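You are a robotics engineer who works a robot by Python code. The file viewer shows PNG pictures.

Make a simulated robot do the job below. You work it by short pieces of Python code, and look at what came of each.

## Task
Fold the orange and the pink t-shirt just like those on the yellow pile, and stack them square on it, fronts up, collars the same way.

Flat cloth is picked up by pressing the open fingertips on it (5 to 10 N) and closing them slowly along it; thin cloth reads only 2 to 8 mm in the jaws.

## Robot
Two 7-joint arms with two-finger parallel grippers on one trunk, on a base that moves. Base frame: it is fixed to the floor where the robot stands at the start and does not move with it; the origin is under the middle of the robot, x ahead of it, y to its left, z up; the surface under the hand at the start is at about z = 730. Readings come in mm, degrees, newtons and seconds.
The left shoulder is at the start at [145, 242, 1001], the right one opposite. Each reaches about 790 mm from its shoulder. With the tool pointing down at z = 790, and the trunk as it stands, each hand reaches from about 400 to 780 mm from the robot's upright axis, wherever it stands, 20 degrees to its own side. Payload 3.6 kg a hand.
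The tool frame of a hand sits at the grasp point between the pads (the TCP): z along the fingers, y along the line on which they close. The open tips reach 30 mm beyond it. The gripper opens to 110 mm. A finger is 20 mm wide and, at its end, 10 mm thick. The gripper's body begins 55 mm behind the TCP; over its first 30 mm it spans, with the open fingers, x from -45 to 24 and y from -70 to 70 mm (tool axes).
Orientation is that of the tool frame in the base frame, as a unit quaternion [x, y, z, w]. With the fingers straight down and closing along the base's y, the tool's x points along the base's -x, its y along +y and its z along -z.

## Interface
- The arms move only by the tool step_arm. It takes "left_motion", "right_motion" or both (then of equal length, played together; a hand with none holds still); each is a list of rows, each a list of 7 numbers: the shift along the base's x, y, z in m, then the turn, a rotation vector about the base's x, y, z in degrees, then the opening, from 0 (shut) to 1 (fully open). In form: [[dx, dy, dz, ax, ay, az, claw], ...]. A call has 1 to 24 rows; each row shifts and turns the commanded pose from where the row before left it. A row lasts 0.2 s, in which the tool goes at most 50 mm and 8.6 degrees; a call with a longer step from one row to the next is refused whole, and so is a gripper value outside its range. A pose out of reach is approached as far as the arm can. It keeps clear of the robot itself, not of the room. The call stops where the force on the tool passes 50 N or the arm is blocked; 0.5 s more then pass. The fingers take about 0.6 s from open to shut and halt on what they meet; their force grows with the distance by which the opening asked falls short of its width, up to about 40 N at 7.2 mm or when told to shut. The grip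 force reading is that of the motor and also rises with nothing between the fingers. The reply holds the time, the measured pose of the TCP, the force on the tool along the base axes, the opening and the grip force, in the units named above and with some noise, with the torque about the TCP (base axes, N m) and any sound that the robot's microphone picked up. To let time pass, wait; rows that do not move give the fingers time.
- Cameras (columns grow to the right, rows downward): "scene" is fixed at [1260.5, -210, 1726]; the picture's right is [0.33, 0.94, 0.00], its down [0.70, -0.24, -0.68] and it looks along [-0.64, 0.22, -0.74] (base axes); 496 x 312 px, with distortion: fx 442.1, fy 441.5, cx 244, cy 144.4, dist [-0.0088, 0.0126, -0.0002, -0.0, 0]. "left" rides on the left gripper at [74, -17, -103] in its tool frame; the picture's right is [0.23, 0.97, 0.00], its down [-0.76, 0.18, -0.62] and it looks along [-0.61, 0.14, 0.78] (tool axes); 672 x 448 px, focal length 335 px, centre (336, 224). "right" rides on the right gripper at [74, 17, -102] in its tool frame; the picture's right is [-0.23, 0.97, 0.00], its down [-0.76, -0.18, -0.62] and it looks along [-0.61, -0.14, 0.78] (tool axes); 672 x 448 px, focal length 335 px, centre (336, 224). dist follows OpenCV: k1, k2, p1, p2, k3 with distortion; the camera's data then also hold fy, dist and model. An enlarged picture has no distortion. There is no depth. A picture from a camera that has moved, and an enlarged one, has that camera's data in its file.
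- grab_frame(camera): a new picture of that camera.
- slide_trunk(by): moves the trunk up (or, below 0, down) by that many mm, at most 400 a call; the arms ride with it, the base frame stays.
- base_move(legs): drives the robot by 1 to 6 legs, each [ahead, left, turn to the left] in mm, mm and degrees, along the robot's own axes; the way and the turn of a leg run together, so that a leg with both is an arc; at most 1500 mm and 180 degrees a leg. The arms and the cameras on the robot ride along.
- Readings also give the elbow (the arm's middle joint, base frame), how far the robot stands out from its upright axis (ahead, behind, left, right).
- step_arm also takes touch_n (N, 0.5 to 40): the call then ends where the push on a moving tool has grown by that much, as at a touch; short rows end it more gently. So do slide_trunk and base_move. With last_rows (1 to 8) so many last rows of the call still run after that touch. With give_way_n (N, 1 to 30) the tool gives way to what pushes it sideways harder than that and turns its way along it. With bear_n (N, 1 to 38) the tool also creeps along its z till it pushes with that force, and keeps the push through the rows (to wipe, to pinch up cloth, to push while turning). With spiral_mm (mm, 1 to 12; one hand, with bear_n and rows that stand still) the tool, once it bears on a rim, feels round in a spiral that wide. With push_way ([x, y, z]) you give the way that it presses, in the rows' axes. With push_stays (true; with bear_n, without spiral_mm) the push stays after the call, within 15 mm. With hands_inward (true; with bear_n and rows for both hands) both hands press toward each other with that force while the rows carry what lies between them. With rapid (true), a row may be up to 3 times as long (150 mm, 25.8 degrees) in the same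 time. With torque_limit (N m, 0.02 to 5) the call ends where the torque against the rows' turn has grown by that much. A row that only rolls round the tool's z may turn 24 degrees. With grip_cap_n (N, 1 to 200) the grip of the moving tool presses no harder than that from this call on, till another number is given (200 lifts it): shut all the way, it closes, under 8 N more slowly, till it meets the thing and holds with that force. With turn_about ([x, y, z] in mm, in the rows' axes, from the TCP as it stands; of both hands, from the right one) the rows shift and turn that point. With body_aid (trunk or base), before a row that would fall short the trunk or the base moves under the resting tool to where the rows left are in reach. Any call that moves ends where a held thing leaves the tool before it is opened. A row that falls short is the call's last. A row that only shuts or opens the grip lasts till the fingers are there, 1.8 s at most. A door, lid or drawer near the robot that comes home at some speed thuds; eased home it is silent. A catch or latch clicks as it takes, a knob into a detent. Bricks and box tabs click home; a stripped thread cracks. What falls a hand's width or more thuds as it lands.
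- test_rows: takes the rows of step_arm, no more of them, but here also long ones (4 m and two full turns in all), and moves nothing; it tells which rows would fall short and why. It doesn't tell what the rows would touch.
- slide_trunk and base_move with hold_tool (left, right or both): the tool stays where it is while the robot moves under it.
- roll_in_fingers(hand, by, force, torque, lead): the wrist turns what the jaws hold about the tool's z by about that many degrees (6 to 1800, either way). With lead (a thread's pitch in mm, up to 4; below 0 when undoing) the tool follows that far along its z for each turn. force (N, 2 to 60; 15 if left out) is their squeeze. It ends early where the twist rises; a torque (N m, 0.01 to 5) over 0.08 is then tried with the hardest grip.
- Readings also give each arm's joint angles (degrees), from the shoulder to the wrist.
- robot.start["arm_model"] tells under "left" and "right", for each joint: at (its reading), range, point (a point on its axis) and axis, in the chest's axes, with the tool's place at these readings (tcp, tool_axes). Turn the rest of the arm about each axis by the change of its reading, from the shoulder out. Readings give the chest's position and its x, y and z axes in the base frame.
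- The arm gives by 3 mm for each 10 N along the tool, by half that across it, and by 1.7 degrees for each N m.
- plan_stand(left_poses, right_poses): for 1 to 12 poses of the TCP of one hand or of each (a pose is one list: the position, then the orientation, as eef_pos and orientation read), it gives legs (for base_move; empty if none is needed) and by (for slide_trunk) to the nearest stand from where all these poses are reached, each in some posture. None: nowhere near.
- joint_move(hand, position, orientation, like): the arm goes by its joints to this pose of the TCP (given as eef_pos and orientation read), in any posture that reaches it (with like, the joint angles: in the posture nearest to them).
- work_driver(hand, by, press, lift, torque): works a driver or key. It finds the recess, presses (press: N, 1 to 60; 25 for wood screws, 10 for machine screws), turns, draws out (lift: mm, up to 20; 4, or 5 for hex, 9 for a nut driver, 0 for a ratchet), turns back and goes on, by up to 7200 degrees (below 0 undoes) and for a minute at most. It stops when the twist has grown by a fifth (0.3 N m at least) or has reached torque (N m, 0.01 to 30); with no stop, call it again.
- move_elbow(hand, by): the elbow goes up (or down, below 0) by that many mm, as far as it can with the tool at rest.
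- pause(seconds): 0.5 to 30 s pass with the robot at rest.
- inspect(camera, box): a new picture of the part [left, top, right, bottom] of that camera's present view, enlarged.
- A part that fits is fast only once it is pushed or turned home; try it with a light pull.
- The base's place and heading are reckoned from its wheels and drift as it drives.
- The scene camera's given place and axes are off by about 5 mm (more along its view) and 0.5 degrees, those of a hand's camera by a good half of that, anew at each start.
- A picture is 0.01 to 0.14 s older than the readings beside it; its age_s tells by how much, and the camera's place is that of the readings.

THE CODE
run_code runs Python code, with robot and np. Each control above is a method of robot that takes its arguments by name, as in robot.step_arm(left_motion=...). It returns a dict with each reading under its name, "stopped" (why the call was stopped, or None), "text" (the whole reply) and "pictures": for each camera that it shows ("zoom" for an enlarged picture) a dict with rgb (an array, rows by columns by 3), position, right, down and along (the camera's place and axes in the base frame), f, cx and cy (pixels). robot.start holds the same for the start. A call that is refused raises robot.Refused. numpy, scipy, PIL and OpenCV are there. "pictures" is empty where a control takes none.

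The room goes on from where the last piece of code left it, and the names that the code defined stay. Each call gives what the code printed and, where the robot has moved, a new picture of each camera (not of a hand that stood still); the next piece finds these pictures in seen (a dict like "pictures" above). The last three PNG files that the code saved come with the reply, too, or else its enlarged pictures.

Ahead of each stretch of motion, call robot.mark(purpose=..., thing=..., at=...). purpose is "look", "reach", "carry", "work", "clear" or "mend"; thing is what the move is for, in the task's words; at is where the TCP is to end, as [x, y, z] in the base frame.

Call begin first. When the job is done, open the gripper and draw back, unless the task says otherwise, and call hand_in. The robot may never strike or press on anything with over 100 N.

Request:
begin()

```text
The code runs in /workdir/runs/start0.
time_s: 0.0
left_eef_pos: [442.1, 148.2, 964.3]
left_orientation: [0.002, 1.0, 0.003, -0.002]
left_ft_force: [0.0, 0.0, 0.0]
left_moment: [0.0, 0.0, 0.0]
left_opening: 110.2
left_gripper_force: 0.1
left_joint angles: [140.8, 41.2, -93.3, 120.8, 155.8, -113.8, 116.9]
left_elbow: [365.0, 425.0, 1127.9]
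right_eef_pos: [473.0, -251.3, 1029.3]
right_orientation: [0.001, 1.0, 0.0, -0.004]
right_ft_force: [0.0, 0.0, 0.0]
right_moment: [0.0, 0.0, 0.0]
right_opening: 110.2
right_gripper_force: 0.0
right_joint angles: [147.9, 53.1, -94.8, 109.3, -109.7, 134.7, -170.5]
right_elbow: [314.0, -473.9, 1127.2]
trunk travel left (down, up): [-121.0, 642.0]
robot x, y, heading: [0.8, 2.2, -0.1]
stands out: [530.0, 270.0, 490.0, 540.0]
chest position: [126.7, 0.1, 1007.7]
chest axes: [[0.9364, 0.0, -0.3508], [0.0, 1.0, 0.0], [0.3508, 0.0, 0.9364]]
at 0 s; pictures: scene, right, left
```

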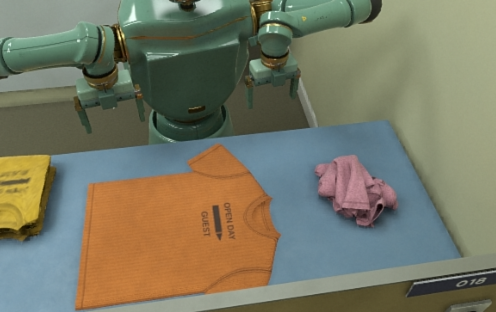

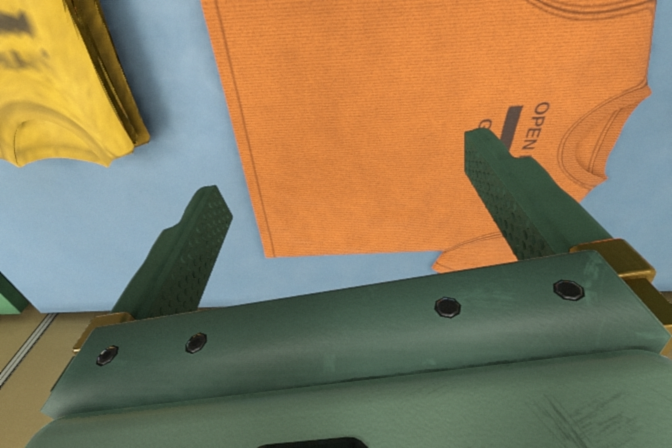

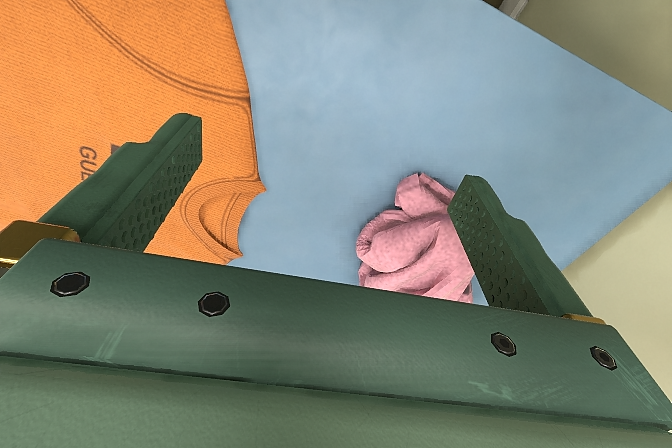

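```python
import numpy as np, cv2, json
from PIL import Image
print(robot.start.keys())
for k,v in robot.start['pictures'].items():
    print(k,{a:b for a,b in v.items() if a!='rgb'})
print(robot.start['arm_model'])
r=robot.inspect(camera='scene',box=[0,130,124,260])
print(r['text'])
r1=robot.inspect(camera='scene',box=[60,130,310,312])
r2=robot.inspect(camera='scene',box=[290,130,420,250])
```

```text
dict_keys(['stopped', 'text', 'time_s', 'left_eef_pos', 'left_orientation', 'left_ft_force', 'left_moment', 'left_opening', 'left_gripper_force', 'left_joint angles', 'left_elbow', 'right_eef_pos', 'right_orientation', 'right_ft_force', 'right_moment', 'right_opening', 'right_gripper_force', 'right_joint angles', 'right_elbow', 'trunk travel left (down, up)', 'robot x, y, heading', 'stands out', 'chest position', 'chest axes', 'pictures', 'arm_model'])
scene {'position': array([1260.5, -210. , 1726. ]), 'right': array([0.3299, 0.944 , 0.    ]), 'down': array([ 0.6951, -0.2429, -0.6767]), 'along': array([-0.6388,  0.2232, -0.7363]), 'f': 442.1, 'cx': 244.0, 'cy': 144.4, 'fy': 441.5, 'dist': array([-0.0088,  0.0126, -0.0002, -0.    ,  0.    ]), 'model': 'radial', 'age_s': 0.033}
right {'position': array([ 400.7, -232.7, 1132.4]), 'right': array([ 0.2279,  0.9737, -0.0031]), 'down': array([ 0.7669, -0.1775,  0.6168]), 'along': array([ 0.6   , -0.143 , -0.7872]), 'f': 334.9, 'cx': 336.0, 'cy': 224.0, 'age_s': 0.046}
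left {'position': array([ 368. ,  130.5, 1067. ]), 'right': array([-0.2246,  0.9745,  0.0037]), 'down': array([0.7646, 0.1739, 0.6206]), 'along': array([ 0.604 ,  0.1422, -0.7842]), 'f': 334.9, 'cx': 336.0, 'cy': 224.0, 'age_s': 0.027}
{'left': {'at': [140.83, 41.18, -93.34, 120.8, 155.75, -113.78, 116.94], 'range': [[-66.0, 170.0], [-23.0, 147.0], [-147.0, 147.0], [2.0, 144.0], [-164.0, 164.0], [-164.0, 164.0], [-172.0, 172.0]], 'point': [[19.2, 173.7, 0.1], [19.2, 241.8, 0.1], [63.7, 303.4, 54.7], [180.8, 425.3, 196.0], [213.6, 340.0, 227.6], [243.3, 147.6, 248.7], [262.5, 147.8, 197.1]], 'axis': [[0.0, -1.0, 0.0], [-0.7757, 0.0, 0.6311], [-0.475, -0.6585, -0.5838], [0.7502, 0.0438, -0.6598], [-0.1519, 0.9825, -0.1075], [-0.8971, 0.3925, 0.2026], [-0.3476, -0.0044, 0.9376]], 'slides': [False, False, False, False, False, False, False], 'tcp': [309.4, 148.4, 70.5], 'tool_axes': [[-0.9376, 0.0031, -0.3476], [0.0014, 1.0, 0.0052], [0.3476, 0.0044, -0.9376]]}, 'right': {'at': [147.91, 53.08, -94.78, 109.25, -109.67, 134.73, -170.49], 'range': [[-66.0, 170.0], [-23.0, 147.0], [-147.0, 147.0], [2.0, 144.0], [-164.0, 164.0], [-164.0, 164.0], [-172.0, 172.0]], 'point': [[19.2, -173.6, 0.1], [19.2, -241.7, 0.1], [49.0, -316.5, 47.7], [133.0, -473.7, 177.3], [179.8, -413.5, 236.9], [250.4, -251.2, 320.7], [269.3, -251.2, 269.0]], 'axis': [[0.0, -1.0, 0.0], [0.8476, 0.0, -0.5306], [0.3187, -0.7995, 0.5091], [-0.8093, 0.0501, 0.5853], [0.3608, 0.8287, 0.4279], [0.0382, 0.8544, -0.5182], [0.3435, 0.0004, -0.9392]], 'slides': [False, False, False, False, False, False, False], 'tcp': [315.7, -251.2, 142.2], 'tool_axes': [[-0.9392, 0.0012, -0.3435], [0.001, 1.0, 0.0008], [0.3435, 0.0004, -0.9392]]}}
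2.39 times; it has an f, cx and cy of its own
at 0 s; pictures: 002_zoom.png, 003_zoom.png, 004_zoom.png
```

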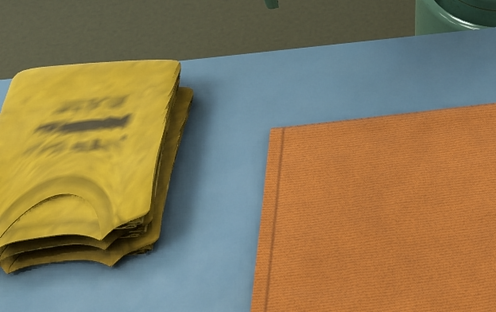

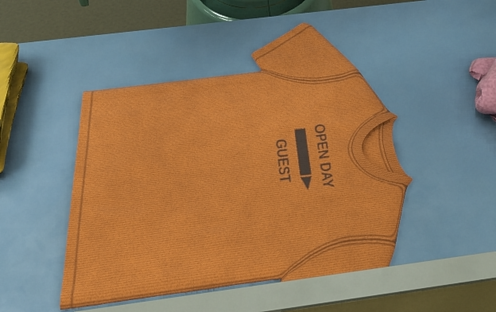

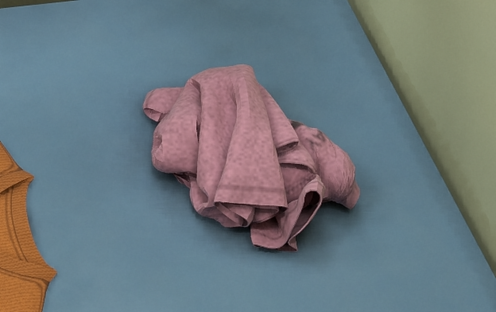

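```python
def proj(p,P):
    P=np.asarray(P,float)
    d=P-np.asarray(p['position'])
    z=d@np.asarray(p['along']); x=d@np.asarray(p['right'])/z; y=d@np.asarray(p['down'])/z
    if 'dist' in p and p['dist'] is not None:
        k1,k2,p1,p2,k3=p['dist']; r2=x*x+y*y; s=1+k1*r2+k2*r2*r2+k3*r2**3
        x,y=x*s+2*p1*x*y+p2*(r2+2*x*x), y*s+p1*(r2+2*y*y)+2*p2*x*y
    u=p['f']*x+p['cx']; v=p.get('fy',p['f'])*y+p['cy']
    u=np.where(z>1,u,-1e4)
    return np.stack([u,v],-1)
def ray(p,u,v):
    x=(u-p['cx'])/p['f']; y=(v-p['cy'])/p.get('fy',p['f'])
    if 'dist' in p and p['dist'] is not None:
        k1,k2,p1,p2,k3=p['dist']; x0,y0=x,y
        for _ in range(5):
            r2=x*x+y*y; s=1+k1*r2+k2*r2*r2
            x=(x0-2*p1*x*y-p2*(r2+2*x*x))/s; y=(y0-p1*(r2+2*y*y)-2*p2*x*y)/s
    d=np.asarray(p['along'])+x*np.asarray(p['right'])+y*np.asarray(p['down'])
    return d/np.linalg.norm(d)
def hit(p,u,v,z=730):
    d=ray(p,u,v); o=np.asarray(p['position']); return o+d*(z-o[2])/d[2]
def tri(a,b):
    A=np.zeros((3,3));B=np.zeros(3)
    for p,u,v in (a,b):
        d=ray(p,u,v);M=np.eye(3)-np.outer(d,d);A+=M;B+=M@np.asarray(p['position'])
    X=np.linalg.solve(A,B)
    return X,[np.linalg.norm(np.cross(X-np.asarray(p['position']),ray(p,u,v))) for p,u,v in (a,b)]
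# top-down map: as seen by robot: up = +x, left = +y
def ortho(p,xr=(250,1000),yr=(-850,650),z=730,s=1.0,grid=100,name=None):
    xs=np.arange(xr[1],xr[0],-1/s); ys=np.arange(yr[1],yr[0],-1/s)
    X,Y=np.meshgrid(xs,ys,indexing='ij')
    uv=proj(p,np.stack([X,Y,np.full_like(X,z)],-1)).astype(np.float32)
    im=cv2.remap(np.ascontiguousarray(p['rgb']),uv[...,0],uv[...,1],cv2.INTER_CUBIC)
    if grid:
        ov=im.copy()
        for x in range(int(np.ceil(xr[0]/grid))*grid,int(xr[1])+1,grid):
            r=int(round((xr[1]-x)*s)); cv2.line(ov,(0,r),(im.shape[1],r),(255,255,255),1)
        for y in range(int(np.ceil(yr[0]/grid))*grid,int(yr[1])+1,grid):
            c=int(round((yr[1]-y)*s)); cv2.line(ov,(c,0),(c,im.shape[0]),(255,255,255),1)
        im=cv2.addWeighted(im,0.7,ov,0.3,0)
        for x in range(int(np.ceil(xr[0]/grid))*grid,int(xr[1])+1,grid):
            r=int(round((xr[1]-x)*s)); cv2.putText(im,str(x),(2,r-2),0,0.4,(255,255,255),1,cv2.LINE_AA)
        for y in range(int(np.ceil(yr[0]/grid))*grid,int(yr[1])+1,grid):
            c=int(round((yr[1]-y)*s)); cv2.putText(im,str(y),(c+2,12),0,0.4,(255,255,255),1,cv2.LINE_AA)
    if name: Image.fromarray(im).save(name)
    return im
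S0=robot.start['pictures']
ortho(S0['scene'],xr=(200,1100),s=0.9,name='o_scene.png')
ortho(S0['right'],xr=(200,1100),s=0.9,name='o_right.png')
ortho(S0['left'],xr=(200,1100),s=0.9,name='o_left.png')
```

```text
at 0 s; pictures: o_scene.png, o_right.png, o_left.png
```

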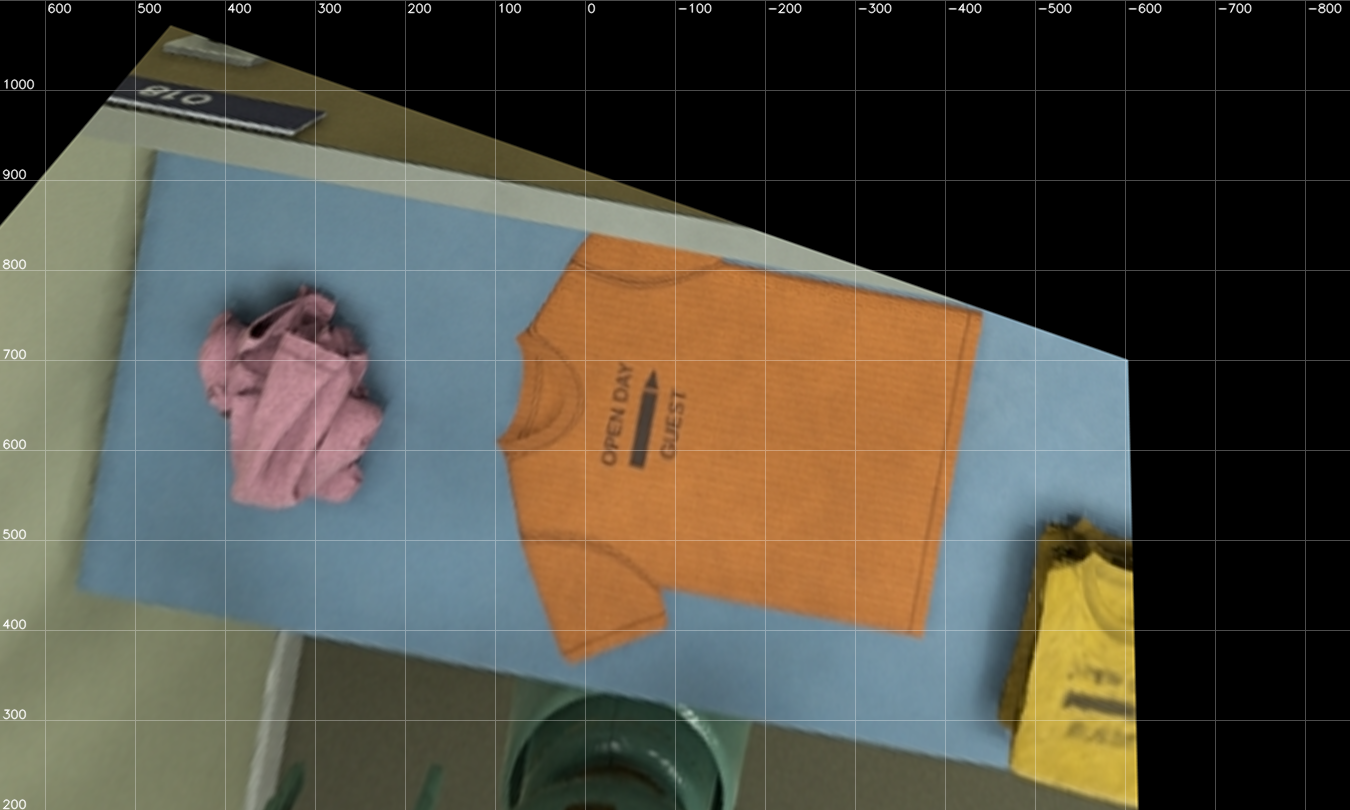

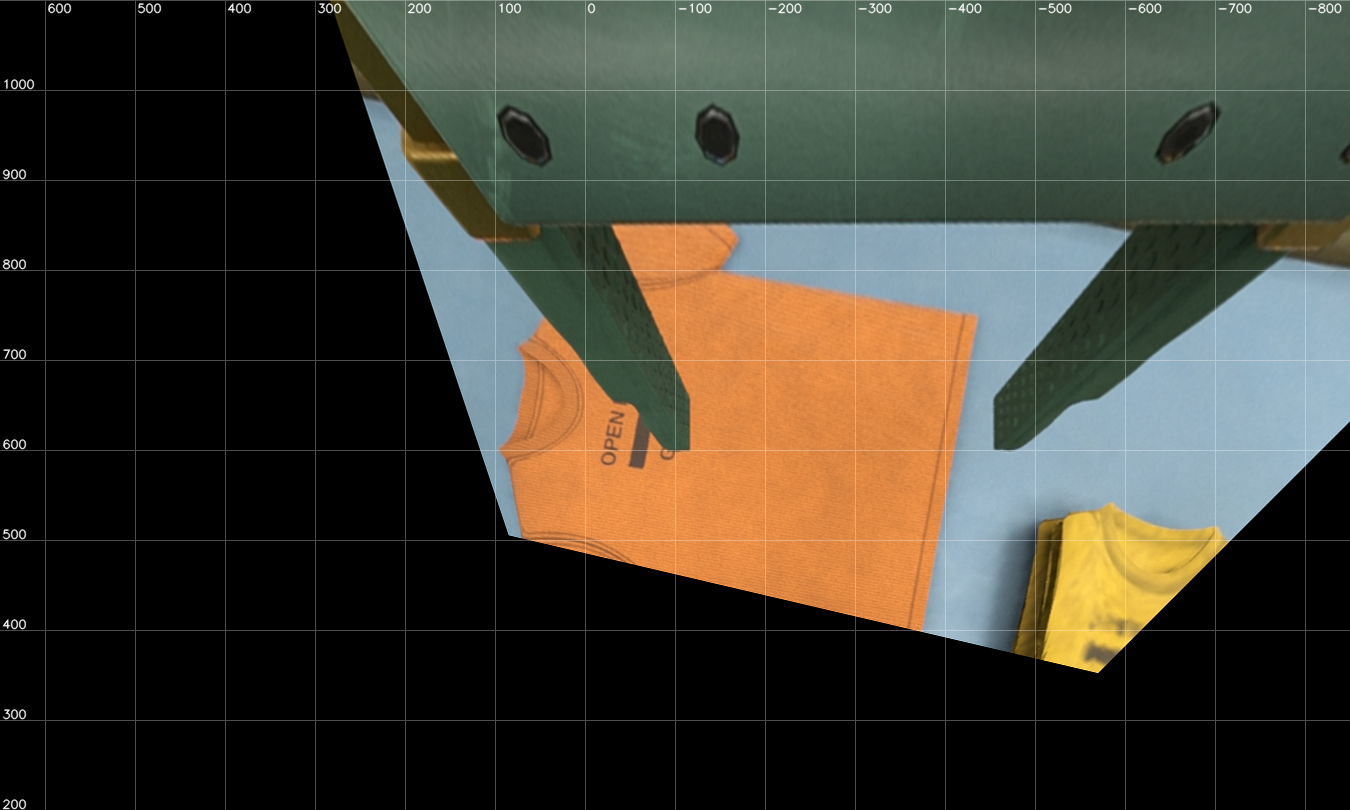

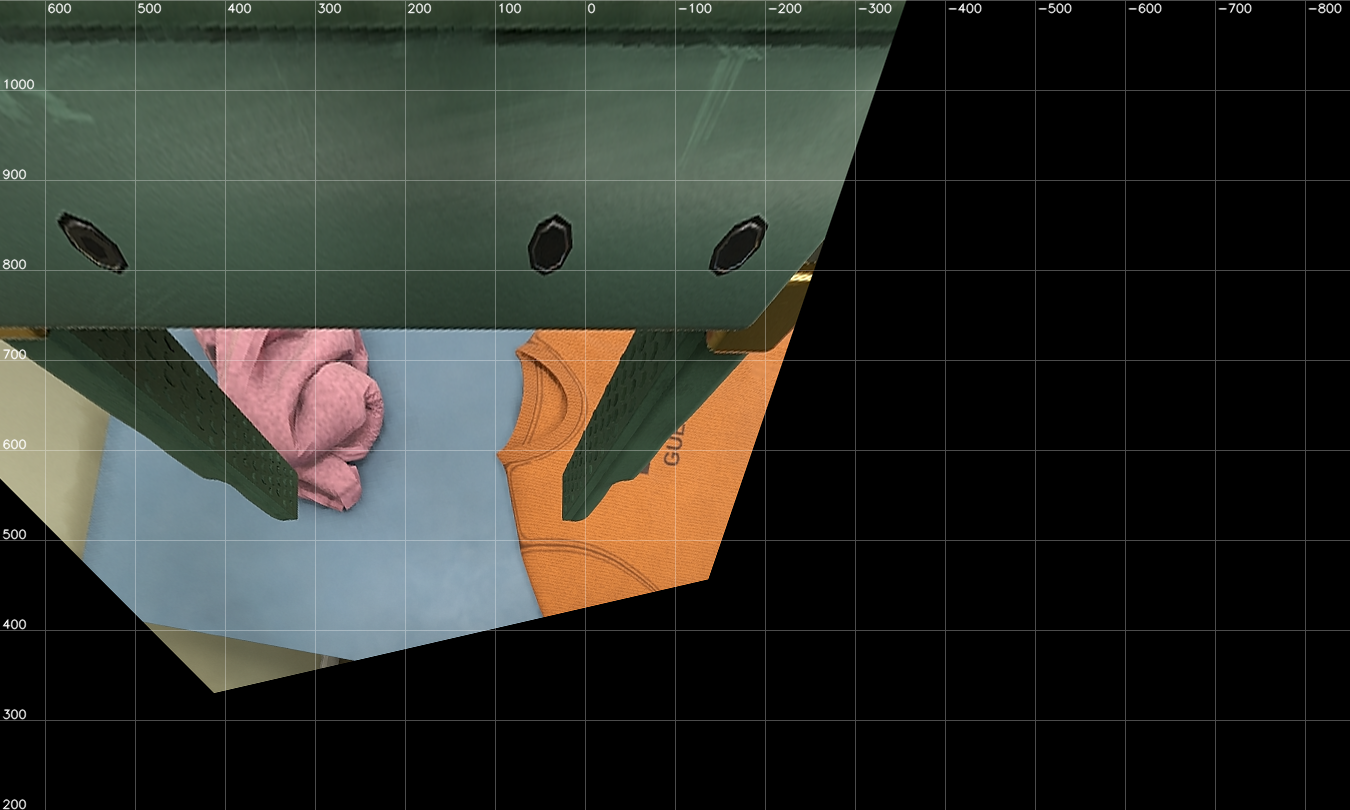

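```python
import time
sc=S0['scene']
for px in [(316,125),(308,100),(300,80),(150,143),(388,120),(465,255),(50,156)]:
    print(px,hit(sc,*px,z=0).round(),hit(sc,*px,z=730).round())
za=robot.inspect(camera='right',box=[0,0,240,180])['pictures']['zoom']
zb=robot.inspect(camera='scene',box=[0,190,83,250])['pictures']['zoom']
zc=robot.inspect(camera='scene',box=[0,145,83,205])['pictures']['zoom']
```

```text
(316, 125) [-243.  737.    0.] [393. 336. 730.]
(308, 100) [-447.  783.    0.] [275. 363. 730.]
(300, 80) [-630.  814.    0.] [169. 381. 730.]
(150, 143) [-411. -156.    0.] [ 296. -179.  730.]
(388, 120) [-146. 1134.    0.] [449. 566. 730.]
(465, 255) [691. 999.  -0.] [932. 488. 730.]
(50, 156) [-491. -663.   -0.] [ 250. -471.  730.]
at 0 s; pictures: 005_zoom.png, 006_zoom.png, 007_zoom.png
```

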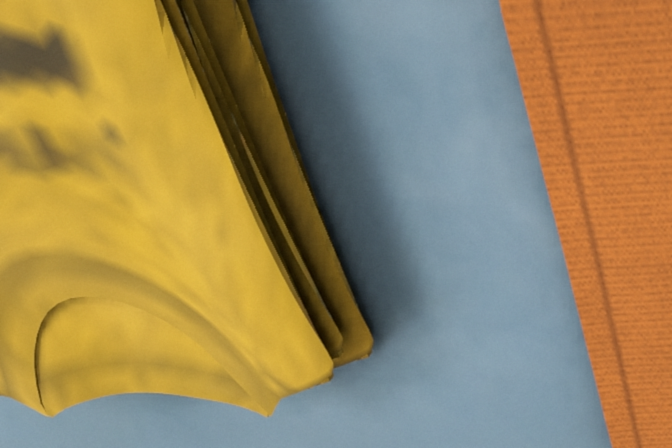

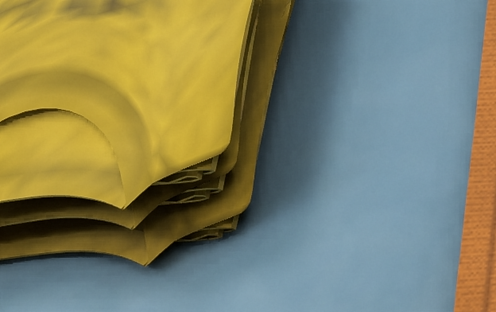

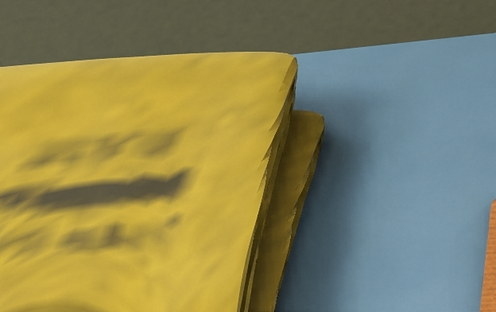

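```python
z0=r['pictures']['zoom']
print({a:b for a,b in z0.items() if a!='rgb'})
print('collar tip L top',tri((za,269,416),(zb,124,209)))
print('collar tip R top',tri((za,50,416),(z0,0,248)))
print('corner top',tri((za,333,372),(zb,229,150)))
print('corner bottom',tri((za,372,350),(zb,250,205)))
# orange corners
zo=r1['pictures']['zoom']
print('hem far',tri((S0['right'],264,257),(zo,60,309)))
print('collar near',tri((S0['right'],651,89),(zo,397,116)),tri((S0['left'],266,189),(zo,397,116)))
print('collar far',tri((S0['right'],607,179),(zo,412,180)),tri((S0['left'],243,256),(zo,412,180)))
th=np.radians(-10.7)
U=np.array([np.cos(th),np.sin(th),0]);V=np.array([-np.sin(th),np.cos(th),0])
def uv(P): P=np.asarray(P); return np.array([P@U,P@V,P[2]])
for n,px in dict(hemnear=(82,92),hemfar=(60,309),pitnear=(260,71),pitfar=(281,279),sl1=(251,56),sl2=(307,23),shn=(357,71),shf=(397,237),cn=(397,116),cf=(412,180)).items():
    print(n,uv(hit(zo,*px,z=732)).round())
for zt in (770,780):
  for n,px in dict(nl=(181,61),nr=(15,71),fl=(149,216),cl=(106,250)).items():
    print(zt,n,uv(hit(z0,*px,z=zt)).round())
print('far table edge', uv(hit(S0['right'],60,313)),uv(hit(S0['right'],200,306)))
print('wall base',uv(hit(sc,316,125,0)),uv(hit(sc,300,80,0)))
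ortho(z0,xr=(150,650),yr=(-800,-350),z=775,s=2,grid=50,name='pile.png')
```

```text
{'position': array([1260.5, -210. , 1726. ]), 'right': array([0.3299, 0.944 , 0.    ]), 'down': array([ 0.6951, -0.2429, -0.6767]), 'along': array([-0.6388,  0.2232, -0.7363]), 'f': 1056.2, 'cx': 642.5, 'cy': 34.3, 'age_s': 0.033}
collar tip L top (array([ 526.28061133, -545.37526865,  776.44671025]), [np.float64(1.949514399378163), np.float64(1.949514399378488)])
collar tip R top (array([ 502.17677924, -644.1358353 ,  778.128334  ]), [np.float64(0.28894370869257346), np.float64(0.28894370869249)])
corner top (array([ 511.4117071 , -496.37116733,  781.83354298]), [np.float64(0.7930271009314931), np.float64(0.7930271009316028)])
corner bottom (array([ 517.56765661, -499.40886293,  743.03443841]), [np.float64(0.7235923602744363), np.float64(0.723592360274377)])
hem far (array([ 752.77305056, -441.2741468 ,  724.66337289]), [np.float64(0.7362919563510527), np.float64(0.7362919563510186)])
collar near (array([602.6150295 , 103.77466531, 717.42960569]), [np.float64(0.7140877976388025), np.float64(0.7140877976388454)]) (array([603.16233447, 100.25162456, 718.41407474]), [np.float64(2.5794062665344395), np.float64(2.579406266534508)])
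collar far (array([722.37996355,  81.16350748, 720.42163356]), [np.float64(1.6067219919165345), np.float64(1.6067219919163647)]) (array([722.48308526,  78.37543128, 719.57465319]), [np.float64(1.479025049427366), np.float64(1.479025049427418)])
hemnear [ 458. -295.  732.]
hemfar [ 825. -292.  732.]
pitnear [458.  -1. 732.]
pitfar [827.   2. 732.]
sl1 [422. -14. 732.]
sl2 [359.  90. 732.]
shn [482. 161. 732.]
shf [790. 170. 732.]
cn [584. 211. 732.]
cf [703. 210. 732.]
770 nl [ 369. -396.  770.]
770 nr [ 356. -590.  770.]
770 fl [ 590. -399.  770.]
770 cl [ 626. -436.  770.]
780 nl [ 379. -392.  780.]
780 nr [ 366. -583.  780.]
780 fl [ 597. -394.  780.]
780 cl [ 633. -431.  780.]
far table edge [ 948.79299469 -712.41431     730.        ] [ 938.36903237 -434.81667582  730.        ]
wall base [-375.91010787  678.96193075    0.        ] [-770.37380588  682.79757996    0.        ]
at 0 s; pictures: pile.png
```

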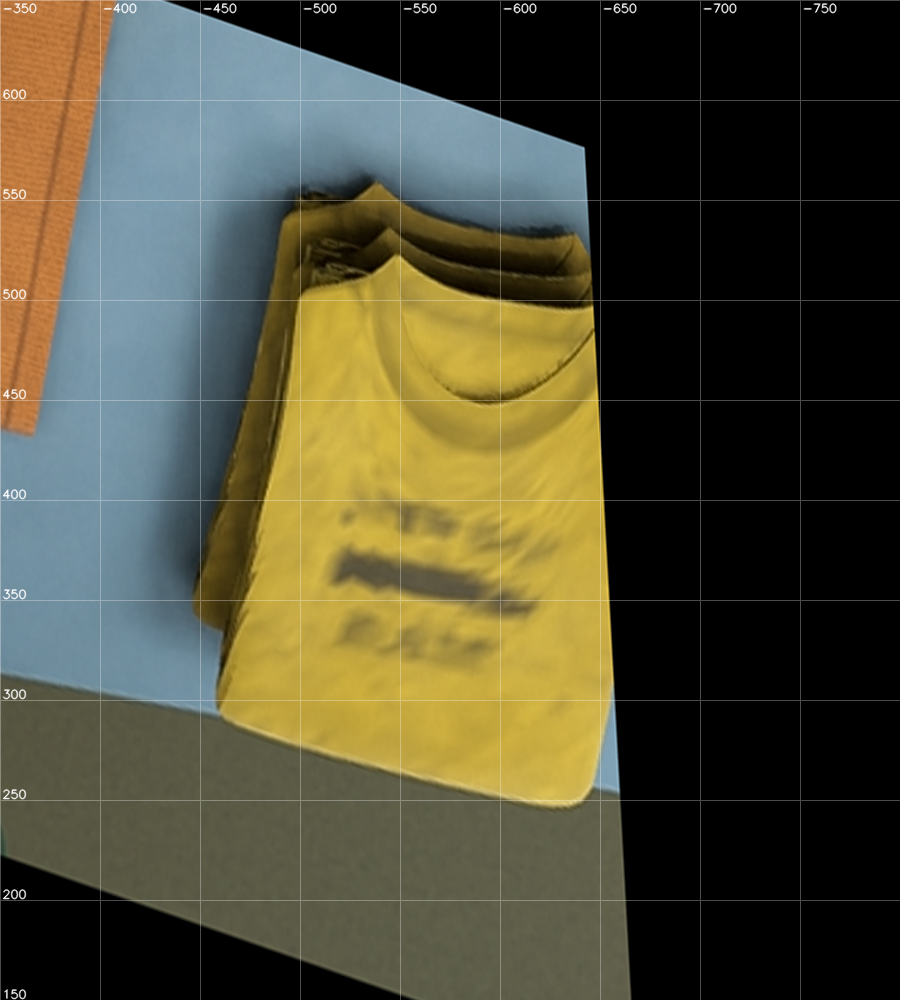

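```python
from scipy.spatial.transform import Rotation as Rot, Slerp
Z=np.array([0,0,1.])
def W(u,v,z): return u*U+v*V+z*Z
def ori(camdir,lean=(0,0)):
    """camdir: heading (deg, table frame, 0=+u, 90=+v) of tool x (camera side); lean: (du,dv) deg that fingers point to"""
    a=np.radians(camdir); x=np.cos(a)*U+np.sin(a)*V; z=-Z; y=np.cross(z,x)
    R0=Rot.from_matrix(np.stack([x,y,z],1))
    l=lean[0]*U+lean[1]*V
    return Rot.from_rotvec(np.radians(np.cross(-Z,l)))*R0
ST=dict(robot.start)
def upd(r):
    for k,v in r.items():
        if k not in('pictures',): ST[k]=v
    return r
def cur(h): return np.array(ST[h+'_eef_pos'],float),Rot.from_quat(ST[h+'_orientation'])
def show(r=None):
    if r is not None: print('stopped:',r['stopped'])
    for h in('left','right'):
        p,R=cur(h); m=R.as_matrix()
        print(h,'tcp',uv(p).round(1),'tip',uv(p+30*m[:,2]).round(1),'z',uv(m[:,2]).round(2),'x',uv(m[:,0]).round(2),'open',ST[h+'_opening'],'F',ST[h+'_ft_force'],'q',np.round(ST[h+'_joint angles']),'elb',uv(ST[h+'_elbow']).round())
    print('base',ST['robot x, y, heading'],'chest',ST['chest position'],'t',ST['time_s'])
def pose(tip,R): return list(W(*tip)-30*R.as_matrix()[:,2])+list(R.as_quat())
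for nm,L,Rr in [('near',[pose((538,165,725),ori(90)),pose((708,165,930),ori(90)),pose((490,165,745),ori(90,(30,0)))],[pose((538,-275,725),ori(-90)),pose((708,-275,930),ori(-90)),pose((490,-275,745),ori(-90,(30,0)))]),
  ('far',[pose((674,165,725),ori(90)),pose((490,165,930),ori(90)),pose((670,165,745),ori(90,(-30,0)))],[pose((674,-275,725),ori(-90)),pose((490,-275,930),ori(-90)),pose((670,-275,745),ori(-90,(-30,0)))])]:
    print(nm,robot.plan_stand(left_poses=L,right_poses=Rr)['text'])
def row(p0,R0,p1,R1,g): return list((p1-p0)/1000)+list(np.degrees((R1*R0.inv()).as_rotvec()))+[g]
def test(h,wps):
    p,R=cur(h); rows=[]
    for tip,R1 in wps:
        p1=W(*tip)-30*R1.as_matrix()[:,2]; rows.append(row(p,R,p1,R1,0.5)); p,R=p1,R1
    return robot.test_rows(**{h+'_motion':rows})['text']
for cd in (90,-90):
  print('L',cd,test('left',[((538,165,800),ori(cd)),((538,165,725),ori(cd)),((708,165,930),ori(cd)),((490,165,745),ori(cd,(30,0)))]))
  print('R',cd,test('right',[((538,-275,800),ori(cd)),((538,-275,725),ori(cd)),((708,-275,930),ori(cd)),((490,-275,745),ori(cd,(30,0)))]))
```

```text
near legs: [[150.0, -75.0, 0.0], [0.0, 0.0, -15.0]]
by: 200.0
far legs: [[75.0, -150.0, 0.0], [0.0, 0.0, -15.0]]
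by: 0.0
L 90 left hand would fall short: row 3 (row 3: the arm is stretched; short by 42.0 mm and 0.0 degrees; another posture of the arm reaches the last pose; with body_aid the robot looks for a place from which the rows are in reach)
R 90 right hand would fall short: row 4 (row 4: joint 4 at its end (1 is at the shoulder); short by 36.0 mm and 4.0 degrees; the last pose is in reach with the trunk moved by 50.0 mm; with body_aid the robot looks for a place from which the rows are in reach)
L -90 left hand would fall short: row 3, 4 (row 3: the arm is stretched; short by 42.0 mm and 0.0 degrees; another posture of the arm reaches the last pose; with body_aid the robot looks for a place from which the rows are in reach)
R -90 right hand would fall short: row 1, 2, 3, 4 (row 1: joint 7 at its end (1 is at the shoulder); short by 215.0 mm and 73.0 degrees; the last pose is in reach with the trunk moved by 50.0 mm; with body_aid the robot looks for a place from which the rows are in reach)
at 0 s; pictures: scene
```

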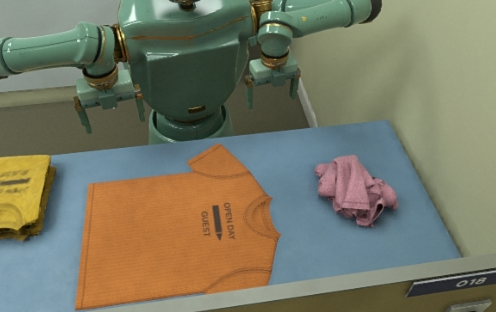

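```python
AM=robot.start['arm_model']
def fk(h,q):
    m=AM[h]; R=np.eye(3); t=np.zeros(3); pts=[]
    for i in range(7):
        p=np.array(m['point'][i]);a=np.array(m['axis'][i]);a=a/np.linalg.norm(a)
        pts.append(R@p+t)
        Ri=Rot.from_rotvec(a*np.radians(q[i]-m['at'][i])).as_matrix()
        t=t+R@(p-Ri@p); R=R@Ri
    return R@np.array(m['tcp'])+t, R@np.array(m['tool_axes']).T, pts
P=np.array(AM['left']['point']);print([np.linalg.norm(P[i+1]-P[i]).round() for i in range(6)],np.linalg.norm(P[5]-AM['left']['tcp']))
for q4 in (2,30,60,90,120,144):
    q=list(AM['left']['at']);q[3]=q4;_,_,pts=fk('left',q);print(q4,np.linalg.norm(pts[5]-pts[1]).round())
A=np.array(AM['left']['axis']);print([np.degrees(np.arccos(A[i]@A[i+1])).round() for i in range(6)])
def basepose(): 
    x,y,hd=ST['robot x, y, heading']; return np.array([x,y,0.]),Rot.from_euler('z',hd,degrees=True)
def test(h,wps,stand=None):
    p,R=cur(h); rows=[]
    b0,B0=basepose()
    for tip,R1 in wps:
        p1=W(*tip)-30*R1.as_matrix()[:,2]
        if stand is not None:
            b1=W(stand[0],stand[1],0);B1=Rot.from_euler('z',np.degrees(th)+stand[2],degrees=True)
            p1=b0+(B0*B1.inv()).apply(p1-b1);R1=B0*B1.inv()*R1
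        rows.append(row(p,R,p1,R1,0.5)); p,R=p1,R1
    return robot.test_rows(**{h+'_motion':rows})['text']
for st in [(0,-50,0),(30,-50,0)]:
 for h,v,cds in(('left',165,(90,-90)),('right',-275,(90,))):
  for cd in cds:
    print(st,h,cd,test(h,[((538,v,800),ori(cd)),((538,v,725),ori(cd)),((690,v,930),ori(cd,(20,0))),((475,v,740),ori(cd,(20,0))),((500,v,800),ori(cd)),((670,v,800),ori(cd)),((670,v,725),ori(cd)),((480,v,930),ori(cd)),((670,v,740),ori(cd,(-15,0)))],st))
# robot front
for px in [(197,110),(197,122),(190,140)]:
    d=ray(sc,*px);o=sc['position'];print(px,(o+d*(0-o[1])/d[1]).round())
zz=robot.inspect(camera='scene',box=[110,40,290,155])
```

```text
[np.float64(68.0), np.float64(94.0), np.float64(220.0), np.float64(97.0), np.float64(196.0), np.float64(55.0)] 190.06601484747344
2 601.0
30 595.0
60 549.0
90 466.0
120 351.0
144 242.0
[np.float64(90.0), np.float64(90.0), np.float64(90.0), np.float64(90.0), np.float64(60.0), np.float64(60.0)]
(0, -50, 0) left 90 every row is in reach
(0, -50, 0) left -90 left hand would fall short: row 4, 5 (row 4: joint 3, 7 at its end (1 is at the shoulder); short by 133.0 mm and 1.0 degrees; another posture of the arm reaches the last pose; with body_aid the robot looks for a place from which the rows are in reach)
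(0, -50, 0) right 90 every row is in reach
(30, -50, 0) left 90 left hand would fall short: row 4 (row 4: joint 4 at its end (1 is at the shoulder); short by 13.0 mm and 0.0 degrees; another posture of the arm reaches the last pose; with body_aid the robot looks for a place from which the rows are in reach)
(30, -50, 0) left -90 left hand would fall short: row 4, 5, 8 (row 4: joint 3, 7 at its end (1 is at the shoulder); short by 157.0 mm and 1.0 degrees; another posture of the arm reaches the last pose; with body_aid the robot looks for a place from which the rows are in reach)
(30, -50, 0) right 90 right hand would fall short: row 4 (row 4: joint 4 at its end (1 is at the shoulder); short by 17.0 mm and 0.0 degrees; another posture of the arm reaches the last pose; with body_aid the robot looks for a place from which the rows are in reach)
(197, 110) [182.   0. 713.]
(197, 122) [159.   0. 635.]
(190, 140) [-46.   0. 337.]
at 0 s; pictures: scene, 021_zoom.png
```

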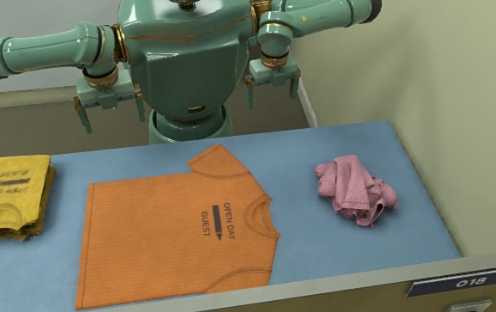

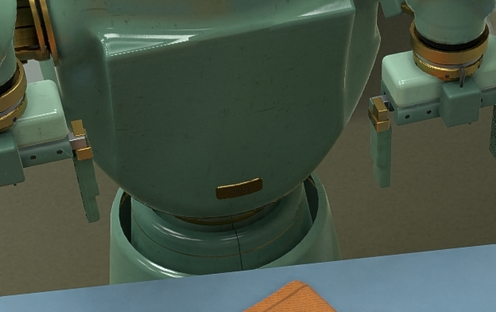

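```python
robot.mark(purpose='reach',thing='orange t-shirt',at=list(W(538,165,830)))
r=upd(robot.base_move(legs=[[-5,-52,-10.6]]));show(r);print(r['text'])
```

```text
stopped: None
left tcp [442.1  96.2 964.7] tip [442.   96.3 934.7] z [-0.    0.01 -1.  ] x [-1.  0.  0.] open 110.2 F [-0.3, -0.2, -0.1] q [ 141.   41.  -93.  121.  156. -114.  117.] elb [ 364.  373. 1128.]
right tcp [ 473.5 -303.3 1029.7] tip [ 473.3 -303.2  999.7] z [-0.01  0.   -1.  ] x [-1.   -0.    0.01] open 110.2 F [0.0, -0.2, -0.2] q [ 148.   53.  -95.  109. -110.  135. -170.] elb [ 315. -526. 1127.]
base [-8.3, -51.2, -10.4] chest [115.1, -75.3, 1007.6] t 1.4
time_s: 1.4
left_eef_pos: [452.3, 12.4, 964.7]
left_orientation: [0.094, 0.996, 0.003, -0.002]
left_ft_force: [-0.3, -0.2, -0.1]
left_moment: [0.02, -0.04, 0.01]
left_opening: 110.2
left_gripper_force: 0.1
left_joint angles: [140.8, 41.2, -93.4, 120.7, 155.8, -113.8, 116.9]
left_elbow: [427.0, 299.0, 1127.9]
right_eef_pos: [409.0, -385.9, 1029.7]
right_orientation: [0.093, 0.996, 0.001, -0.004]
right_ft_force: [0.0, -0.2, -0.2]
right_moment: [0.01, 0.0, 0.01]
right_opening: 110.2
right_gripper_force: 0.0
right_joint angles: [147.9, 53.0, -94.8, 109.2, -109.6, 134.8, -170.5]
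right_elbow: [212.1, -575.0, 1127.0]
trunk travel left (down, up): [-121.0, 642.0]
robot x, y, heading: [-8.3, -51.2, -10.4]
stands out: [530.0, 290.0, 490.0, 540.0]
chest position: [115.1, -75.3, 1007.6]
chest axes: [[0.9205, -0.1721, -0.3508], [0.184, 0.9829, 0.0006], [0.3447, -0.0651, 0.9365]]
at 1 s; pictures: scene, right, left
```

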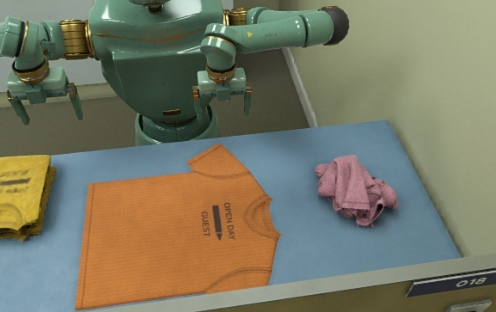

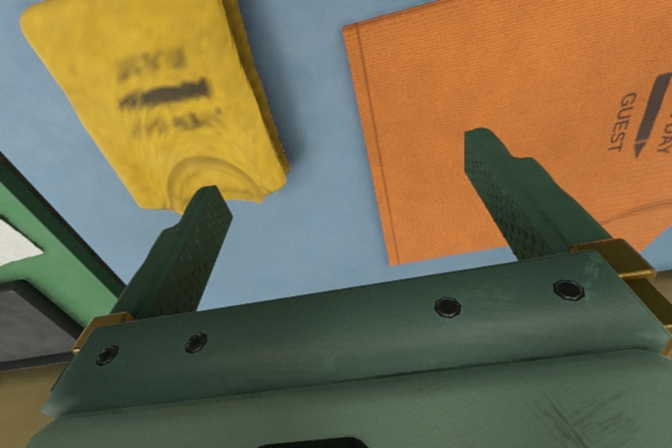

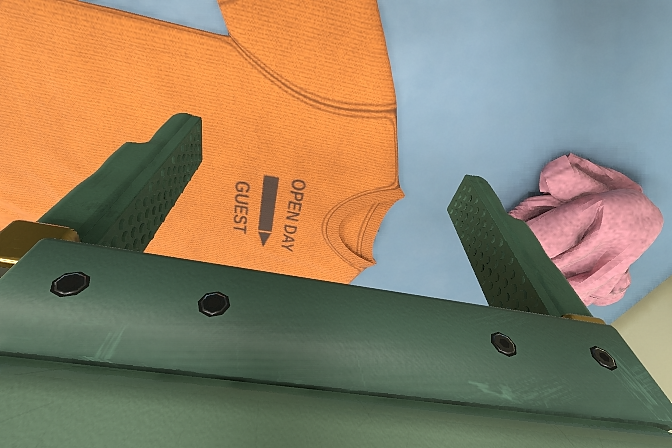

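```python
def ortho(p,ur=(300,960),vr=(-750,680),z=727,s=1.0,grid=50,name=None,pts=(),lab=None):
    us=np.arange(ur[1],ur[0],-1/s); vs=np.arange(vr[1],vr[0],-1/s)
    A,B=np.meshgrid(us,vs,indexing='ij')
    P=A[...,None]*U+B[...,None]*V+z*Z
    q=proj(p,P).astype(np.float32)
    im=cv2.remap(np.ascontiguousarray(p['rgb']),q[...,0],q[...,1],cv2.INTER_CUBIC)
    if grid:
        ov=im.copy(); lab=lab or grid
        for x in range(int(np.ceil(ur[0]/grid))*grid,int(ur[1])+1,grid):
            r_=int(round((ur[1]-x)*s)); cv2.line(ov,(0,r_),(im.shape[1],r_),(255,255,255),1)
        for y in range(int(np.ceil(vr[0]/grid))*grid,int(vr[1])+1,grid):
            c=int(round((vr[1]-y)*s)); cv2.line(ov,(c,0),(c,im.shape[0]),(255,255,255),1)
        im=cv2.addWeighted(im,0.75,ov,0.25,0)
        for x in range(int(np.ceil(ur[0]/lab))*lab,int(ur[1])+1,lab):
            r_=int(round((ur[1]-x)*s)); cv2.putText(im,str(x),(2,r_-2),0,0.4,(255,255,255),1,cv2.LINE_AA)
        for y in range(int(np.ceil(vr[0]/lab))*lab,int(vr[1])+1,lab):
            c=int(round((vr[1]-y)*s)); cv2.putText(im,str(y),(c+2,12),0,0.4,(255,255,255),1,cv2.LINE_AA)
    for (a,b) in pts: cv2.drawMarker(im,(int((vr[1]-b)*s),int((ur[1]-a)*s)),(255,0,0),cv2.MARKER_CROSS,12,1)
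    if name: Image.fromarray(im).save(name)
    return im
S1=dict(seen)
zp=robot.inspect(camera='right',box=[0,0,330,220])['pictures']['zoom']
ortho(zp,ur=(320,680),vr=(-680,-330),z=778,s=2.5,name='pile.png')
ortho(S1['right'],vr=(-850,250),s=1.2,name='o_right.png')
ortho(S1['left'],vr=(-400,680),s=1.2,name='o_left.png')
R1=S1['right'];L1=S1['left']
print('hem far',uv(tri((S0['right'],264,257),(R1,389,265))[0]),uv(hit(R1,389,265,727)),'hem near',uv(hit(R1,342,27,727)))
print('collar',uv(tri((S0['left'],266,189),(L1,404,197))[0]),uv(tri((S0['right'],651,89),(L1,404,197))[0]),uv(tri((S0['right'],607,179),(L1,375,264))[0]))
for px in [(404,197),(375,264),(229,35),(395,105)]: print(px,uv(hit(L1,*px,727)).round())
```

```text
hem far [ 813.2547346  -290.20125722  731.71138261] [ 816.51157528 -290.05951183  727.        ] hem near [ 454.96512236 -292.07092527  727.        ]
collar [564.43784883 207.73379926 734.7535849 ] [572.82092108 212.82961187 721.04674269] [691.99121683 212.33458565 723.98370944]
(404, 197) [571. 211. 727.]
(375, 264) [689. 211. 727.]
(229, 35) [442.  -2. 727.]
(395, 105) [467. 164. 727.]
at 1 s; pictures: pile.png, o_right.png, o_left.png
```

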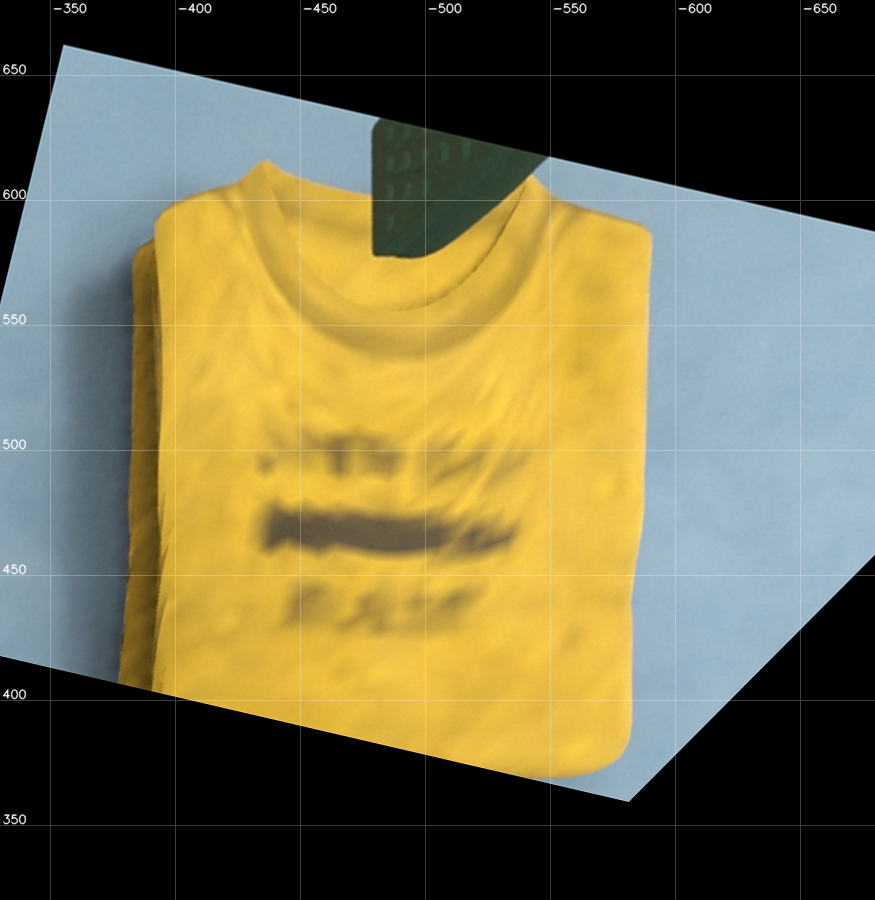

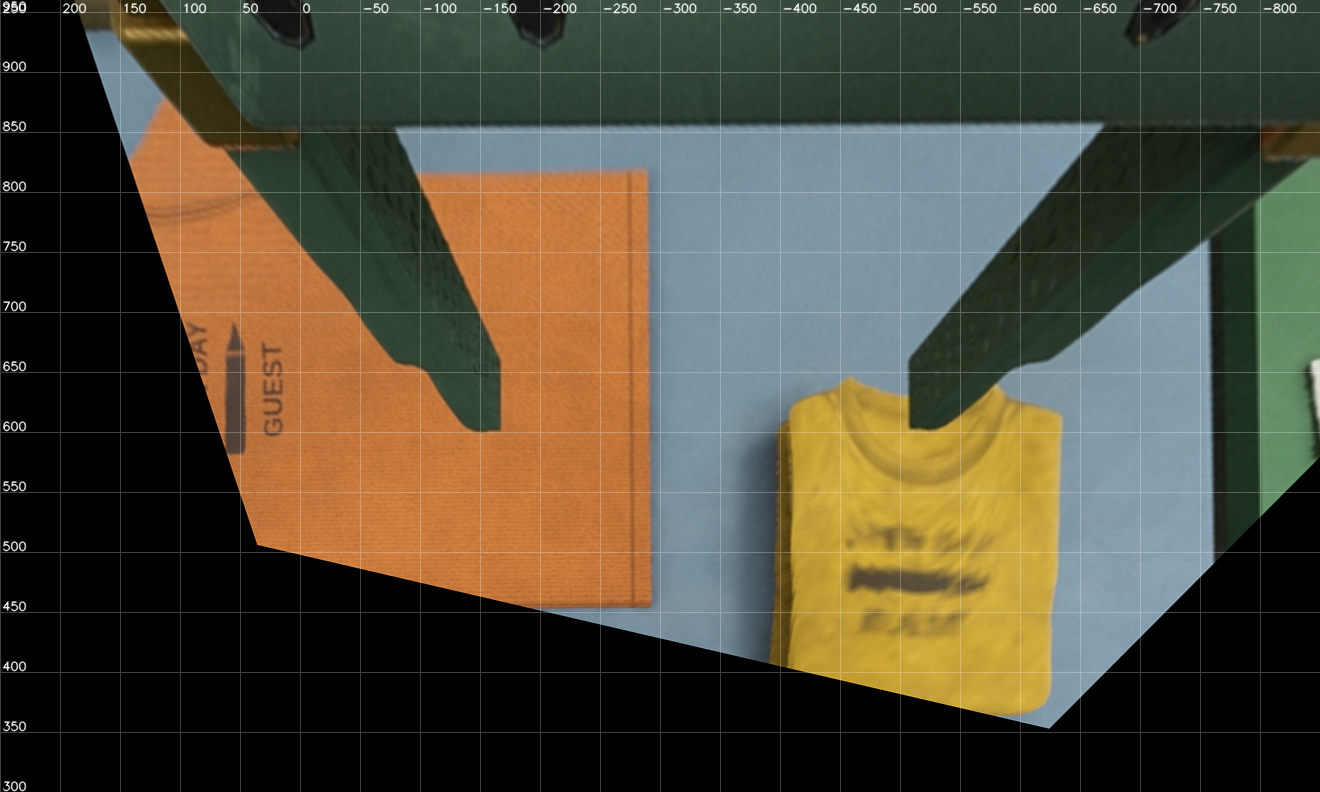

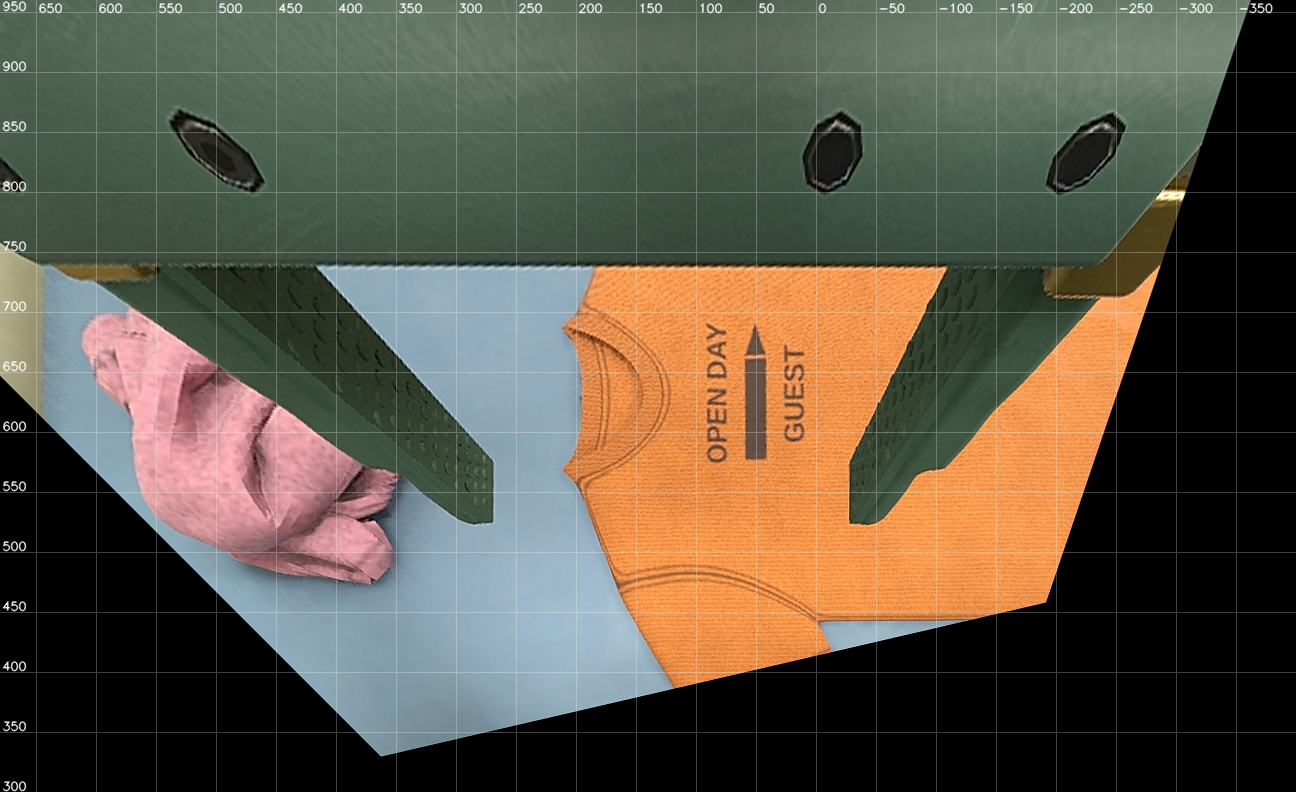

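```python
from scipy.interpolate import PchipInterpolator
PAR={'left':None,'right':None}   # last commanded parameters: u,v,z (tip), camdir, lean u, lean v, opening mm
def par_now(h):
    p,R=cur(h); m=R.as_matrix(); tip=uv(p+30*m[:,2]); z=m[:,2]
    ax=np.cross(-Z,z); n=np.linalg.norm(ax); ang=np.degrees(np.arctan2(n,-z[2]))
    l=np.cross(ax/max(n,1e-9),-Z)*ang
    R0=Rot.from_rotvec(-ax/max(n,1e-9)*np.radians(ang))*R; x=uv(R0.as_matrix()[:,0])
    cd=np.degrees(np.arctan2(x[1],x[0])); ref=180 if PAR[h] is None else PAR[h][3]
    cd=cd+360*np.round((ref-cd)/360)
    g=ST[h+'_opening'] if PAR[h] is None else PAR[h][6]
    return np.array([*tip,cd,l@U,l@V,g])
def par_pose(q):
    R=ori(q[3],q[4:6]); return W(*q[:3])-30*R.as_matrix()[:,2],R
def mkrows(h,wps,n,ts=None,ease=True,smooth=True):
    q0=par_now(h); Q=[q0]
    for w in wps:
        w=list(w)+[None]*(7-len(w)); Q.append(np.array([Q[-1][i] if w[i] is None else w[i] for i in range(7)],float))
    Q=np.array(Q)
    if ts is None:
        d=np.array([max(np.linalg.norm(Q[i+1,:3]-Q[i,:3]),5.8*np.linalg.norm(Q[i+1,3:6]-Q[i,3:6]),1) for i in range(len(Q)-1)])
        ts=np.cumsum(d)/d.sum()
    T=np.r_[0,ts]
    if ease and n>3:
        w=np.minimum(1,np.minimum(np.arange(n)+1,n-np.arange(n))/2.5)
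    else: w=np.ones(n)
    s=np.cumsum(w)/w.sum()
    q=PchipInterpolator(T,Q)(s) if (smooth and len(Q)>2) else np.stack([np.interp(s,T,Q[:,i]) for i in range(7)],1)
    p,R=cur(h); rows=[]
    for k in q:
        p1,R1=par_pose(k); rows.append([float(a) for a in row(p,R,p1,R1,float(np.clip(k[6]/110,0,1)))]); p,R=p1,R1
    return rows,Q[-1]
def go(L=None,R=None,n=12,ts=None,dry=False,ease=True,smooth=True,quiet=False,force=False,**kw):
    a={};ends={}
    for h,w in(('left',L),('right',R)):
        if w is not None:
            a[h+'_motion'],ends[h]=mkrows(h,w,n,ts,ease,smooth)
    mx=[(round(max(np.linalg.norm(r_[:3]) for r_ in m)*1000,1),round(max(np.linalg.norm(r_[3:6]) for r_ in m),1)) for m in a.values()]
    t=robot.test_rows(**a)['text']
    if dry: print(mx,t); return
    if 'fall short' in t and not force: raise Exception(t)
    r=upd(robot.step_arm(**a,**kw))
    for h in ends: PAR[h]=ends[h]
    if not quiet: show(r)
    return r
Lw=[(533,168,790,90,0,0,44)];Rw=[(520,-285,900,0,0,0,70),(538,-272,790,-90,0,0,44)]
go(L=Lw,R=Rw,n=20,dry=True)
```

```text
[(np.float64(10.1), np.float64(4.9)), (np.float64(20.7), np.float64(14.7))] every row is in reach
at 1 s; pictures: scene
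```

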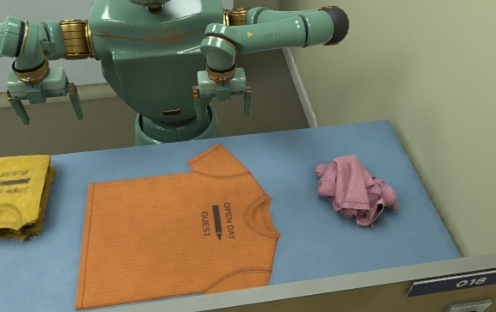

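```python
robot.mark(purpose='reach',thing='orange t-shirt',at=list(W(533,168,800)))
Lw=[(533,168,775,90,0,0,44)];Rw=[(538,-272,775,-90,0,0,44)]
r=go(L=Lw,R=Rw,n=18,rapid=True)
P_=r['pictures'];print(P_.keys())
ortho(P_['left'],ur=(400,720),vr=(-50,260),s=2.5,name='a.png',pts=[(533,168)])
ortho(P_['right'],ur=(400,720),vr=(-360,-50),s=2.5,name='b.png',pts=[(538,-272)])
```

```text
stopped: None
left tcp [532.9 169.  806. ] tip [532.9 168.9 776. ] z [-0. -0. -1.] x [-0.01  1.   -0.  ] open 42.8 F [0.3, 0.2, -0.2] q [  95.   48.  -71.  111.  127. -125.   15.] elb [368. 402. 948.]
right tcp [ 537.6 -272.1  805.2] tip [ 537.6 -272.1  775.2] z [ 0.  0. -1.] x [-0. -1. -0.] open 42.8 F [0.1, 0.1, 0.1] q [  92.   47.  -67.  110. -146.  129.  104.] elb [ 371. -502.  937.]
base [-8.2, -51.2, -10.4] chest [115.1, -74.8, 1007.9] t 6.4
dict_keys([])
Traceback (most recent call last):
  File "code10", line 5, in <module>
    ortho(P_['left'],ur=(400,720),vr=(-50,260),s=2.5,name='a.png',pts=[(533,168)])
          ~~^^^^^^^^
KeyError: 'left'
at 6 s; pictures: scene, right, left
```

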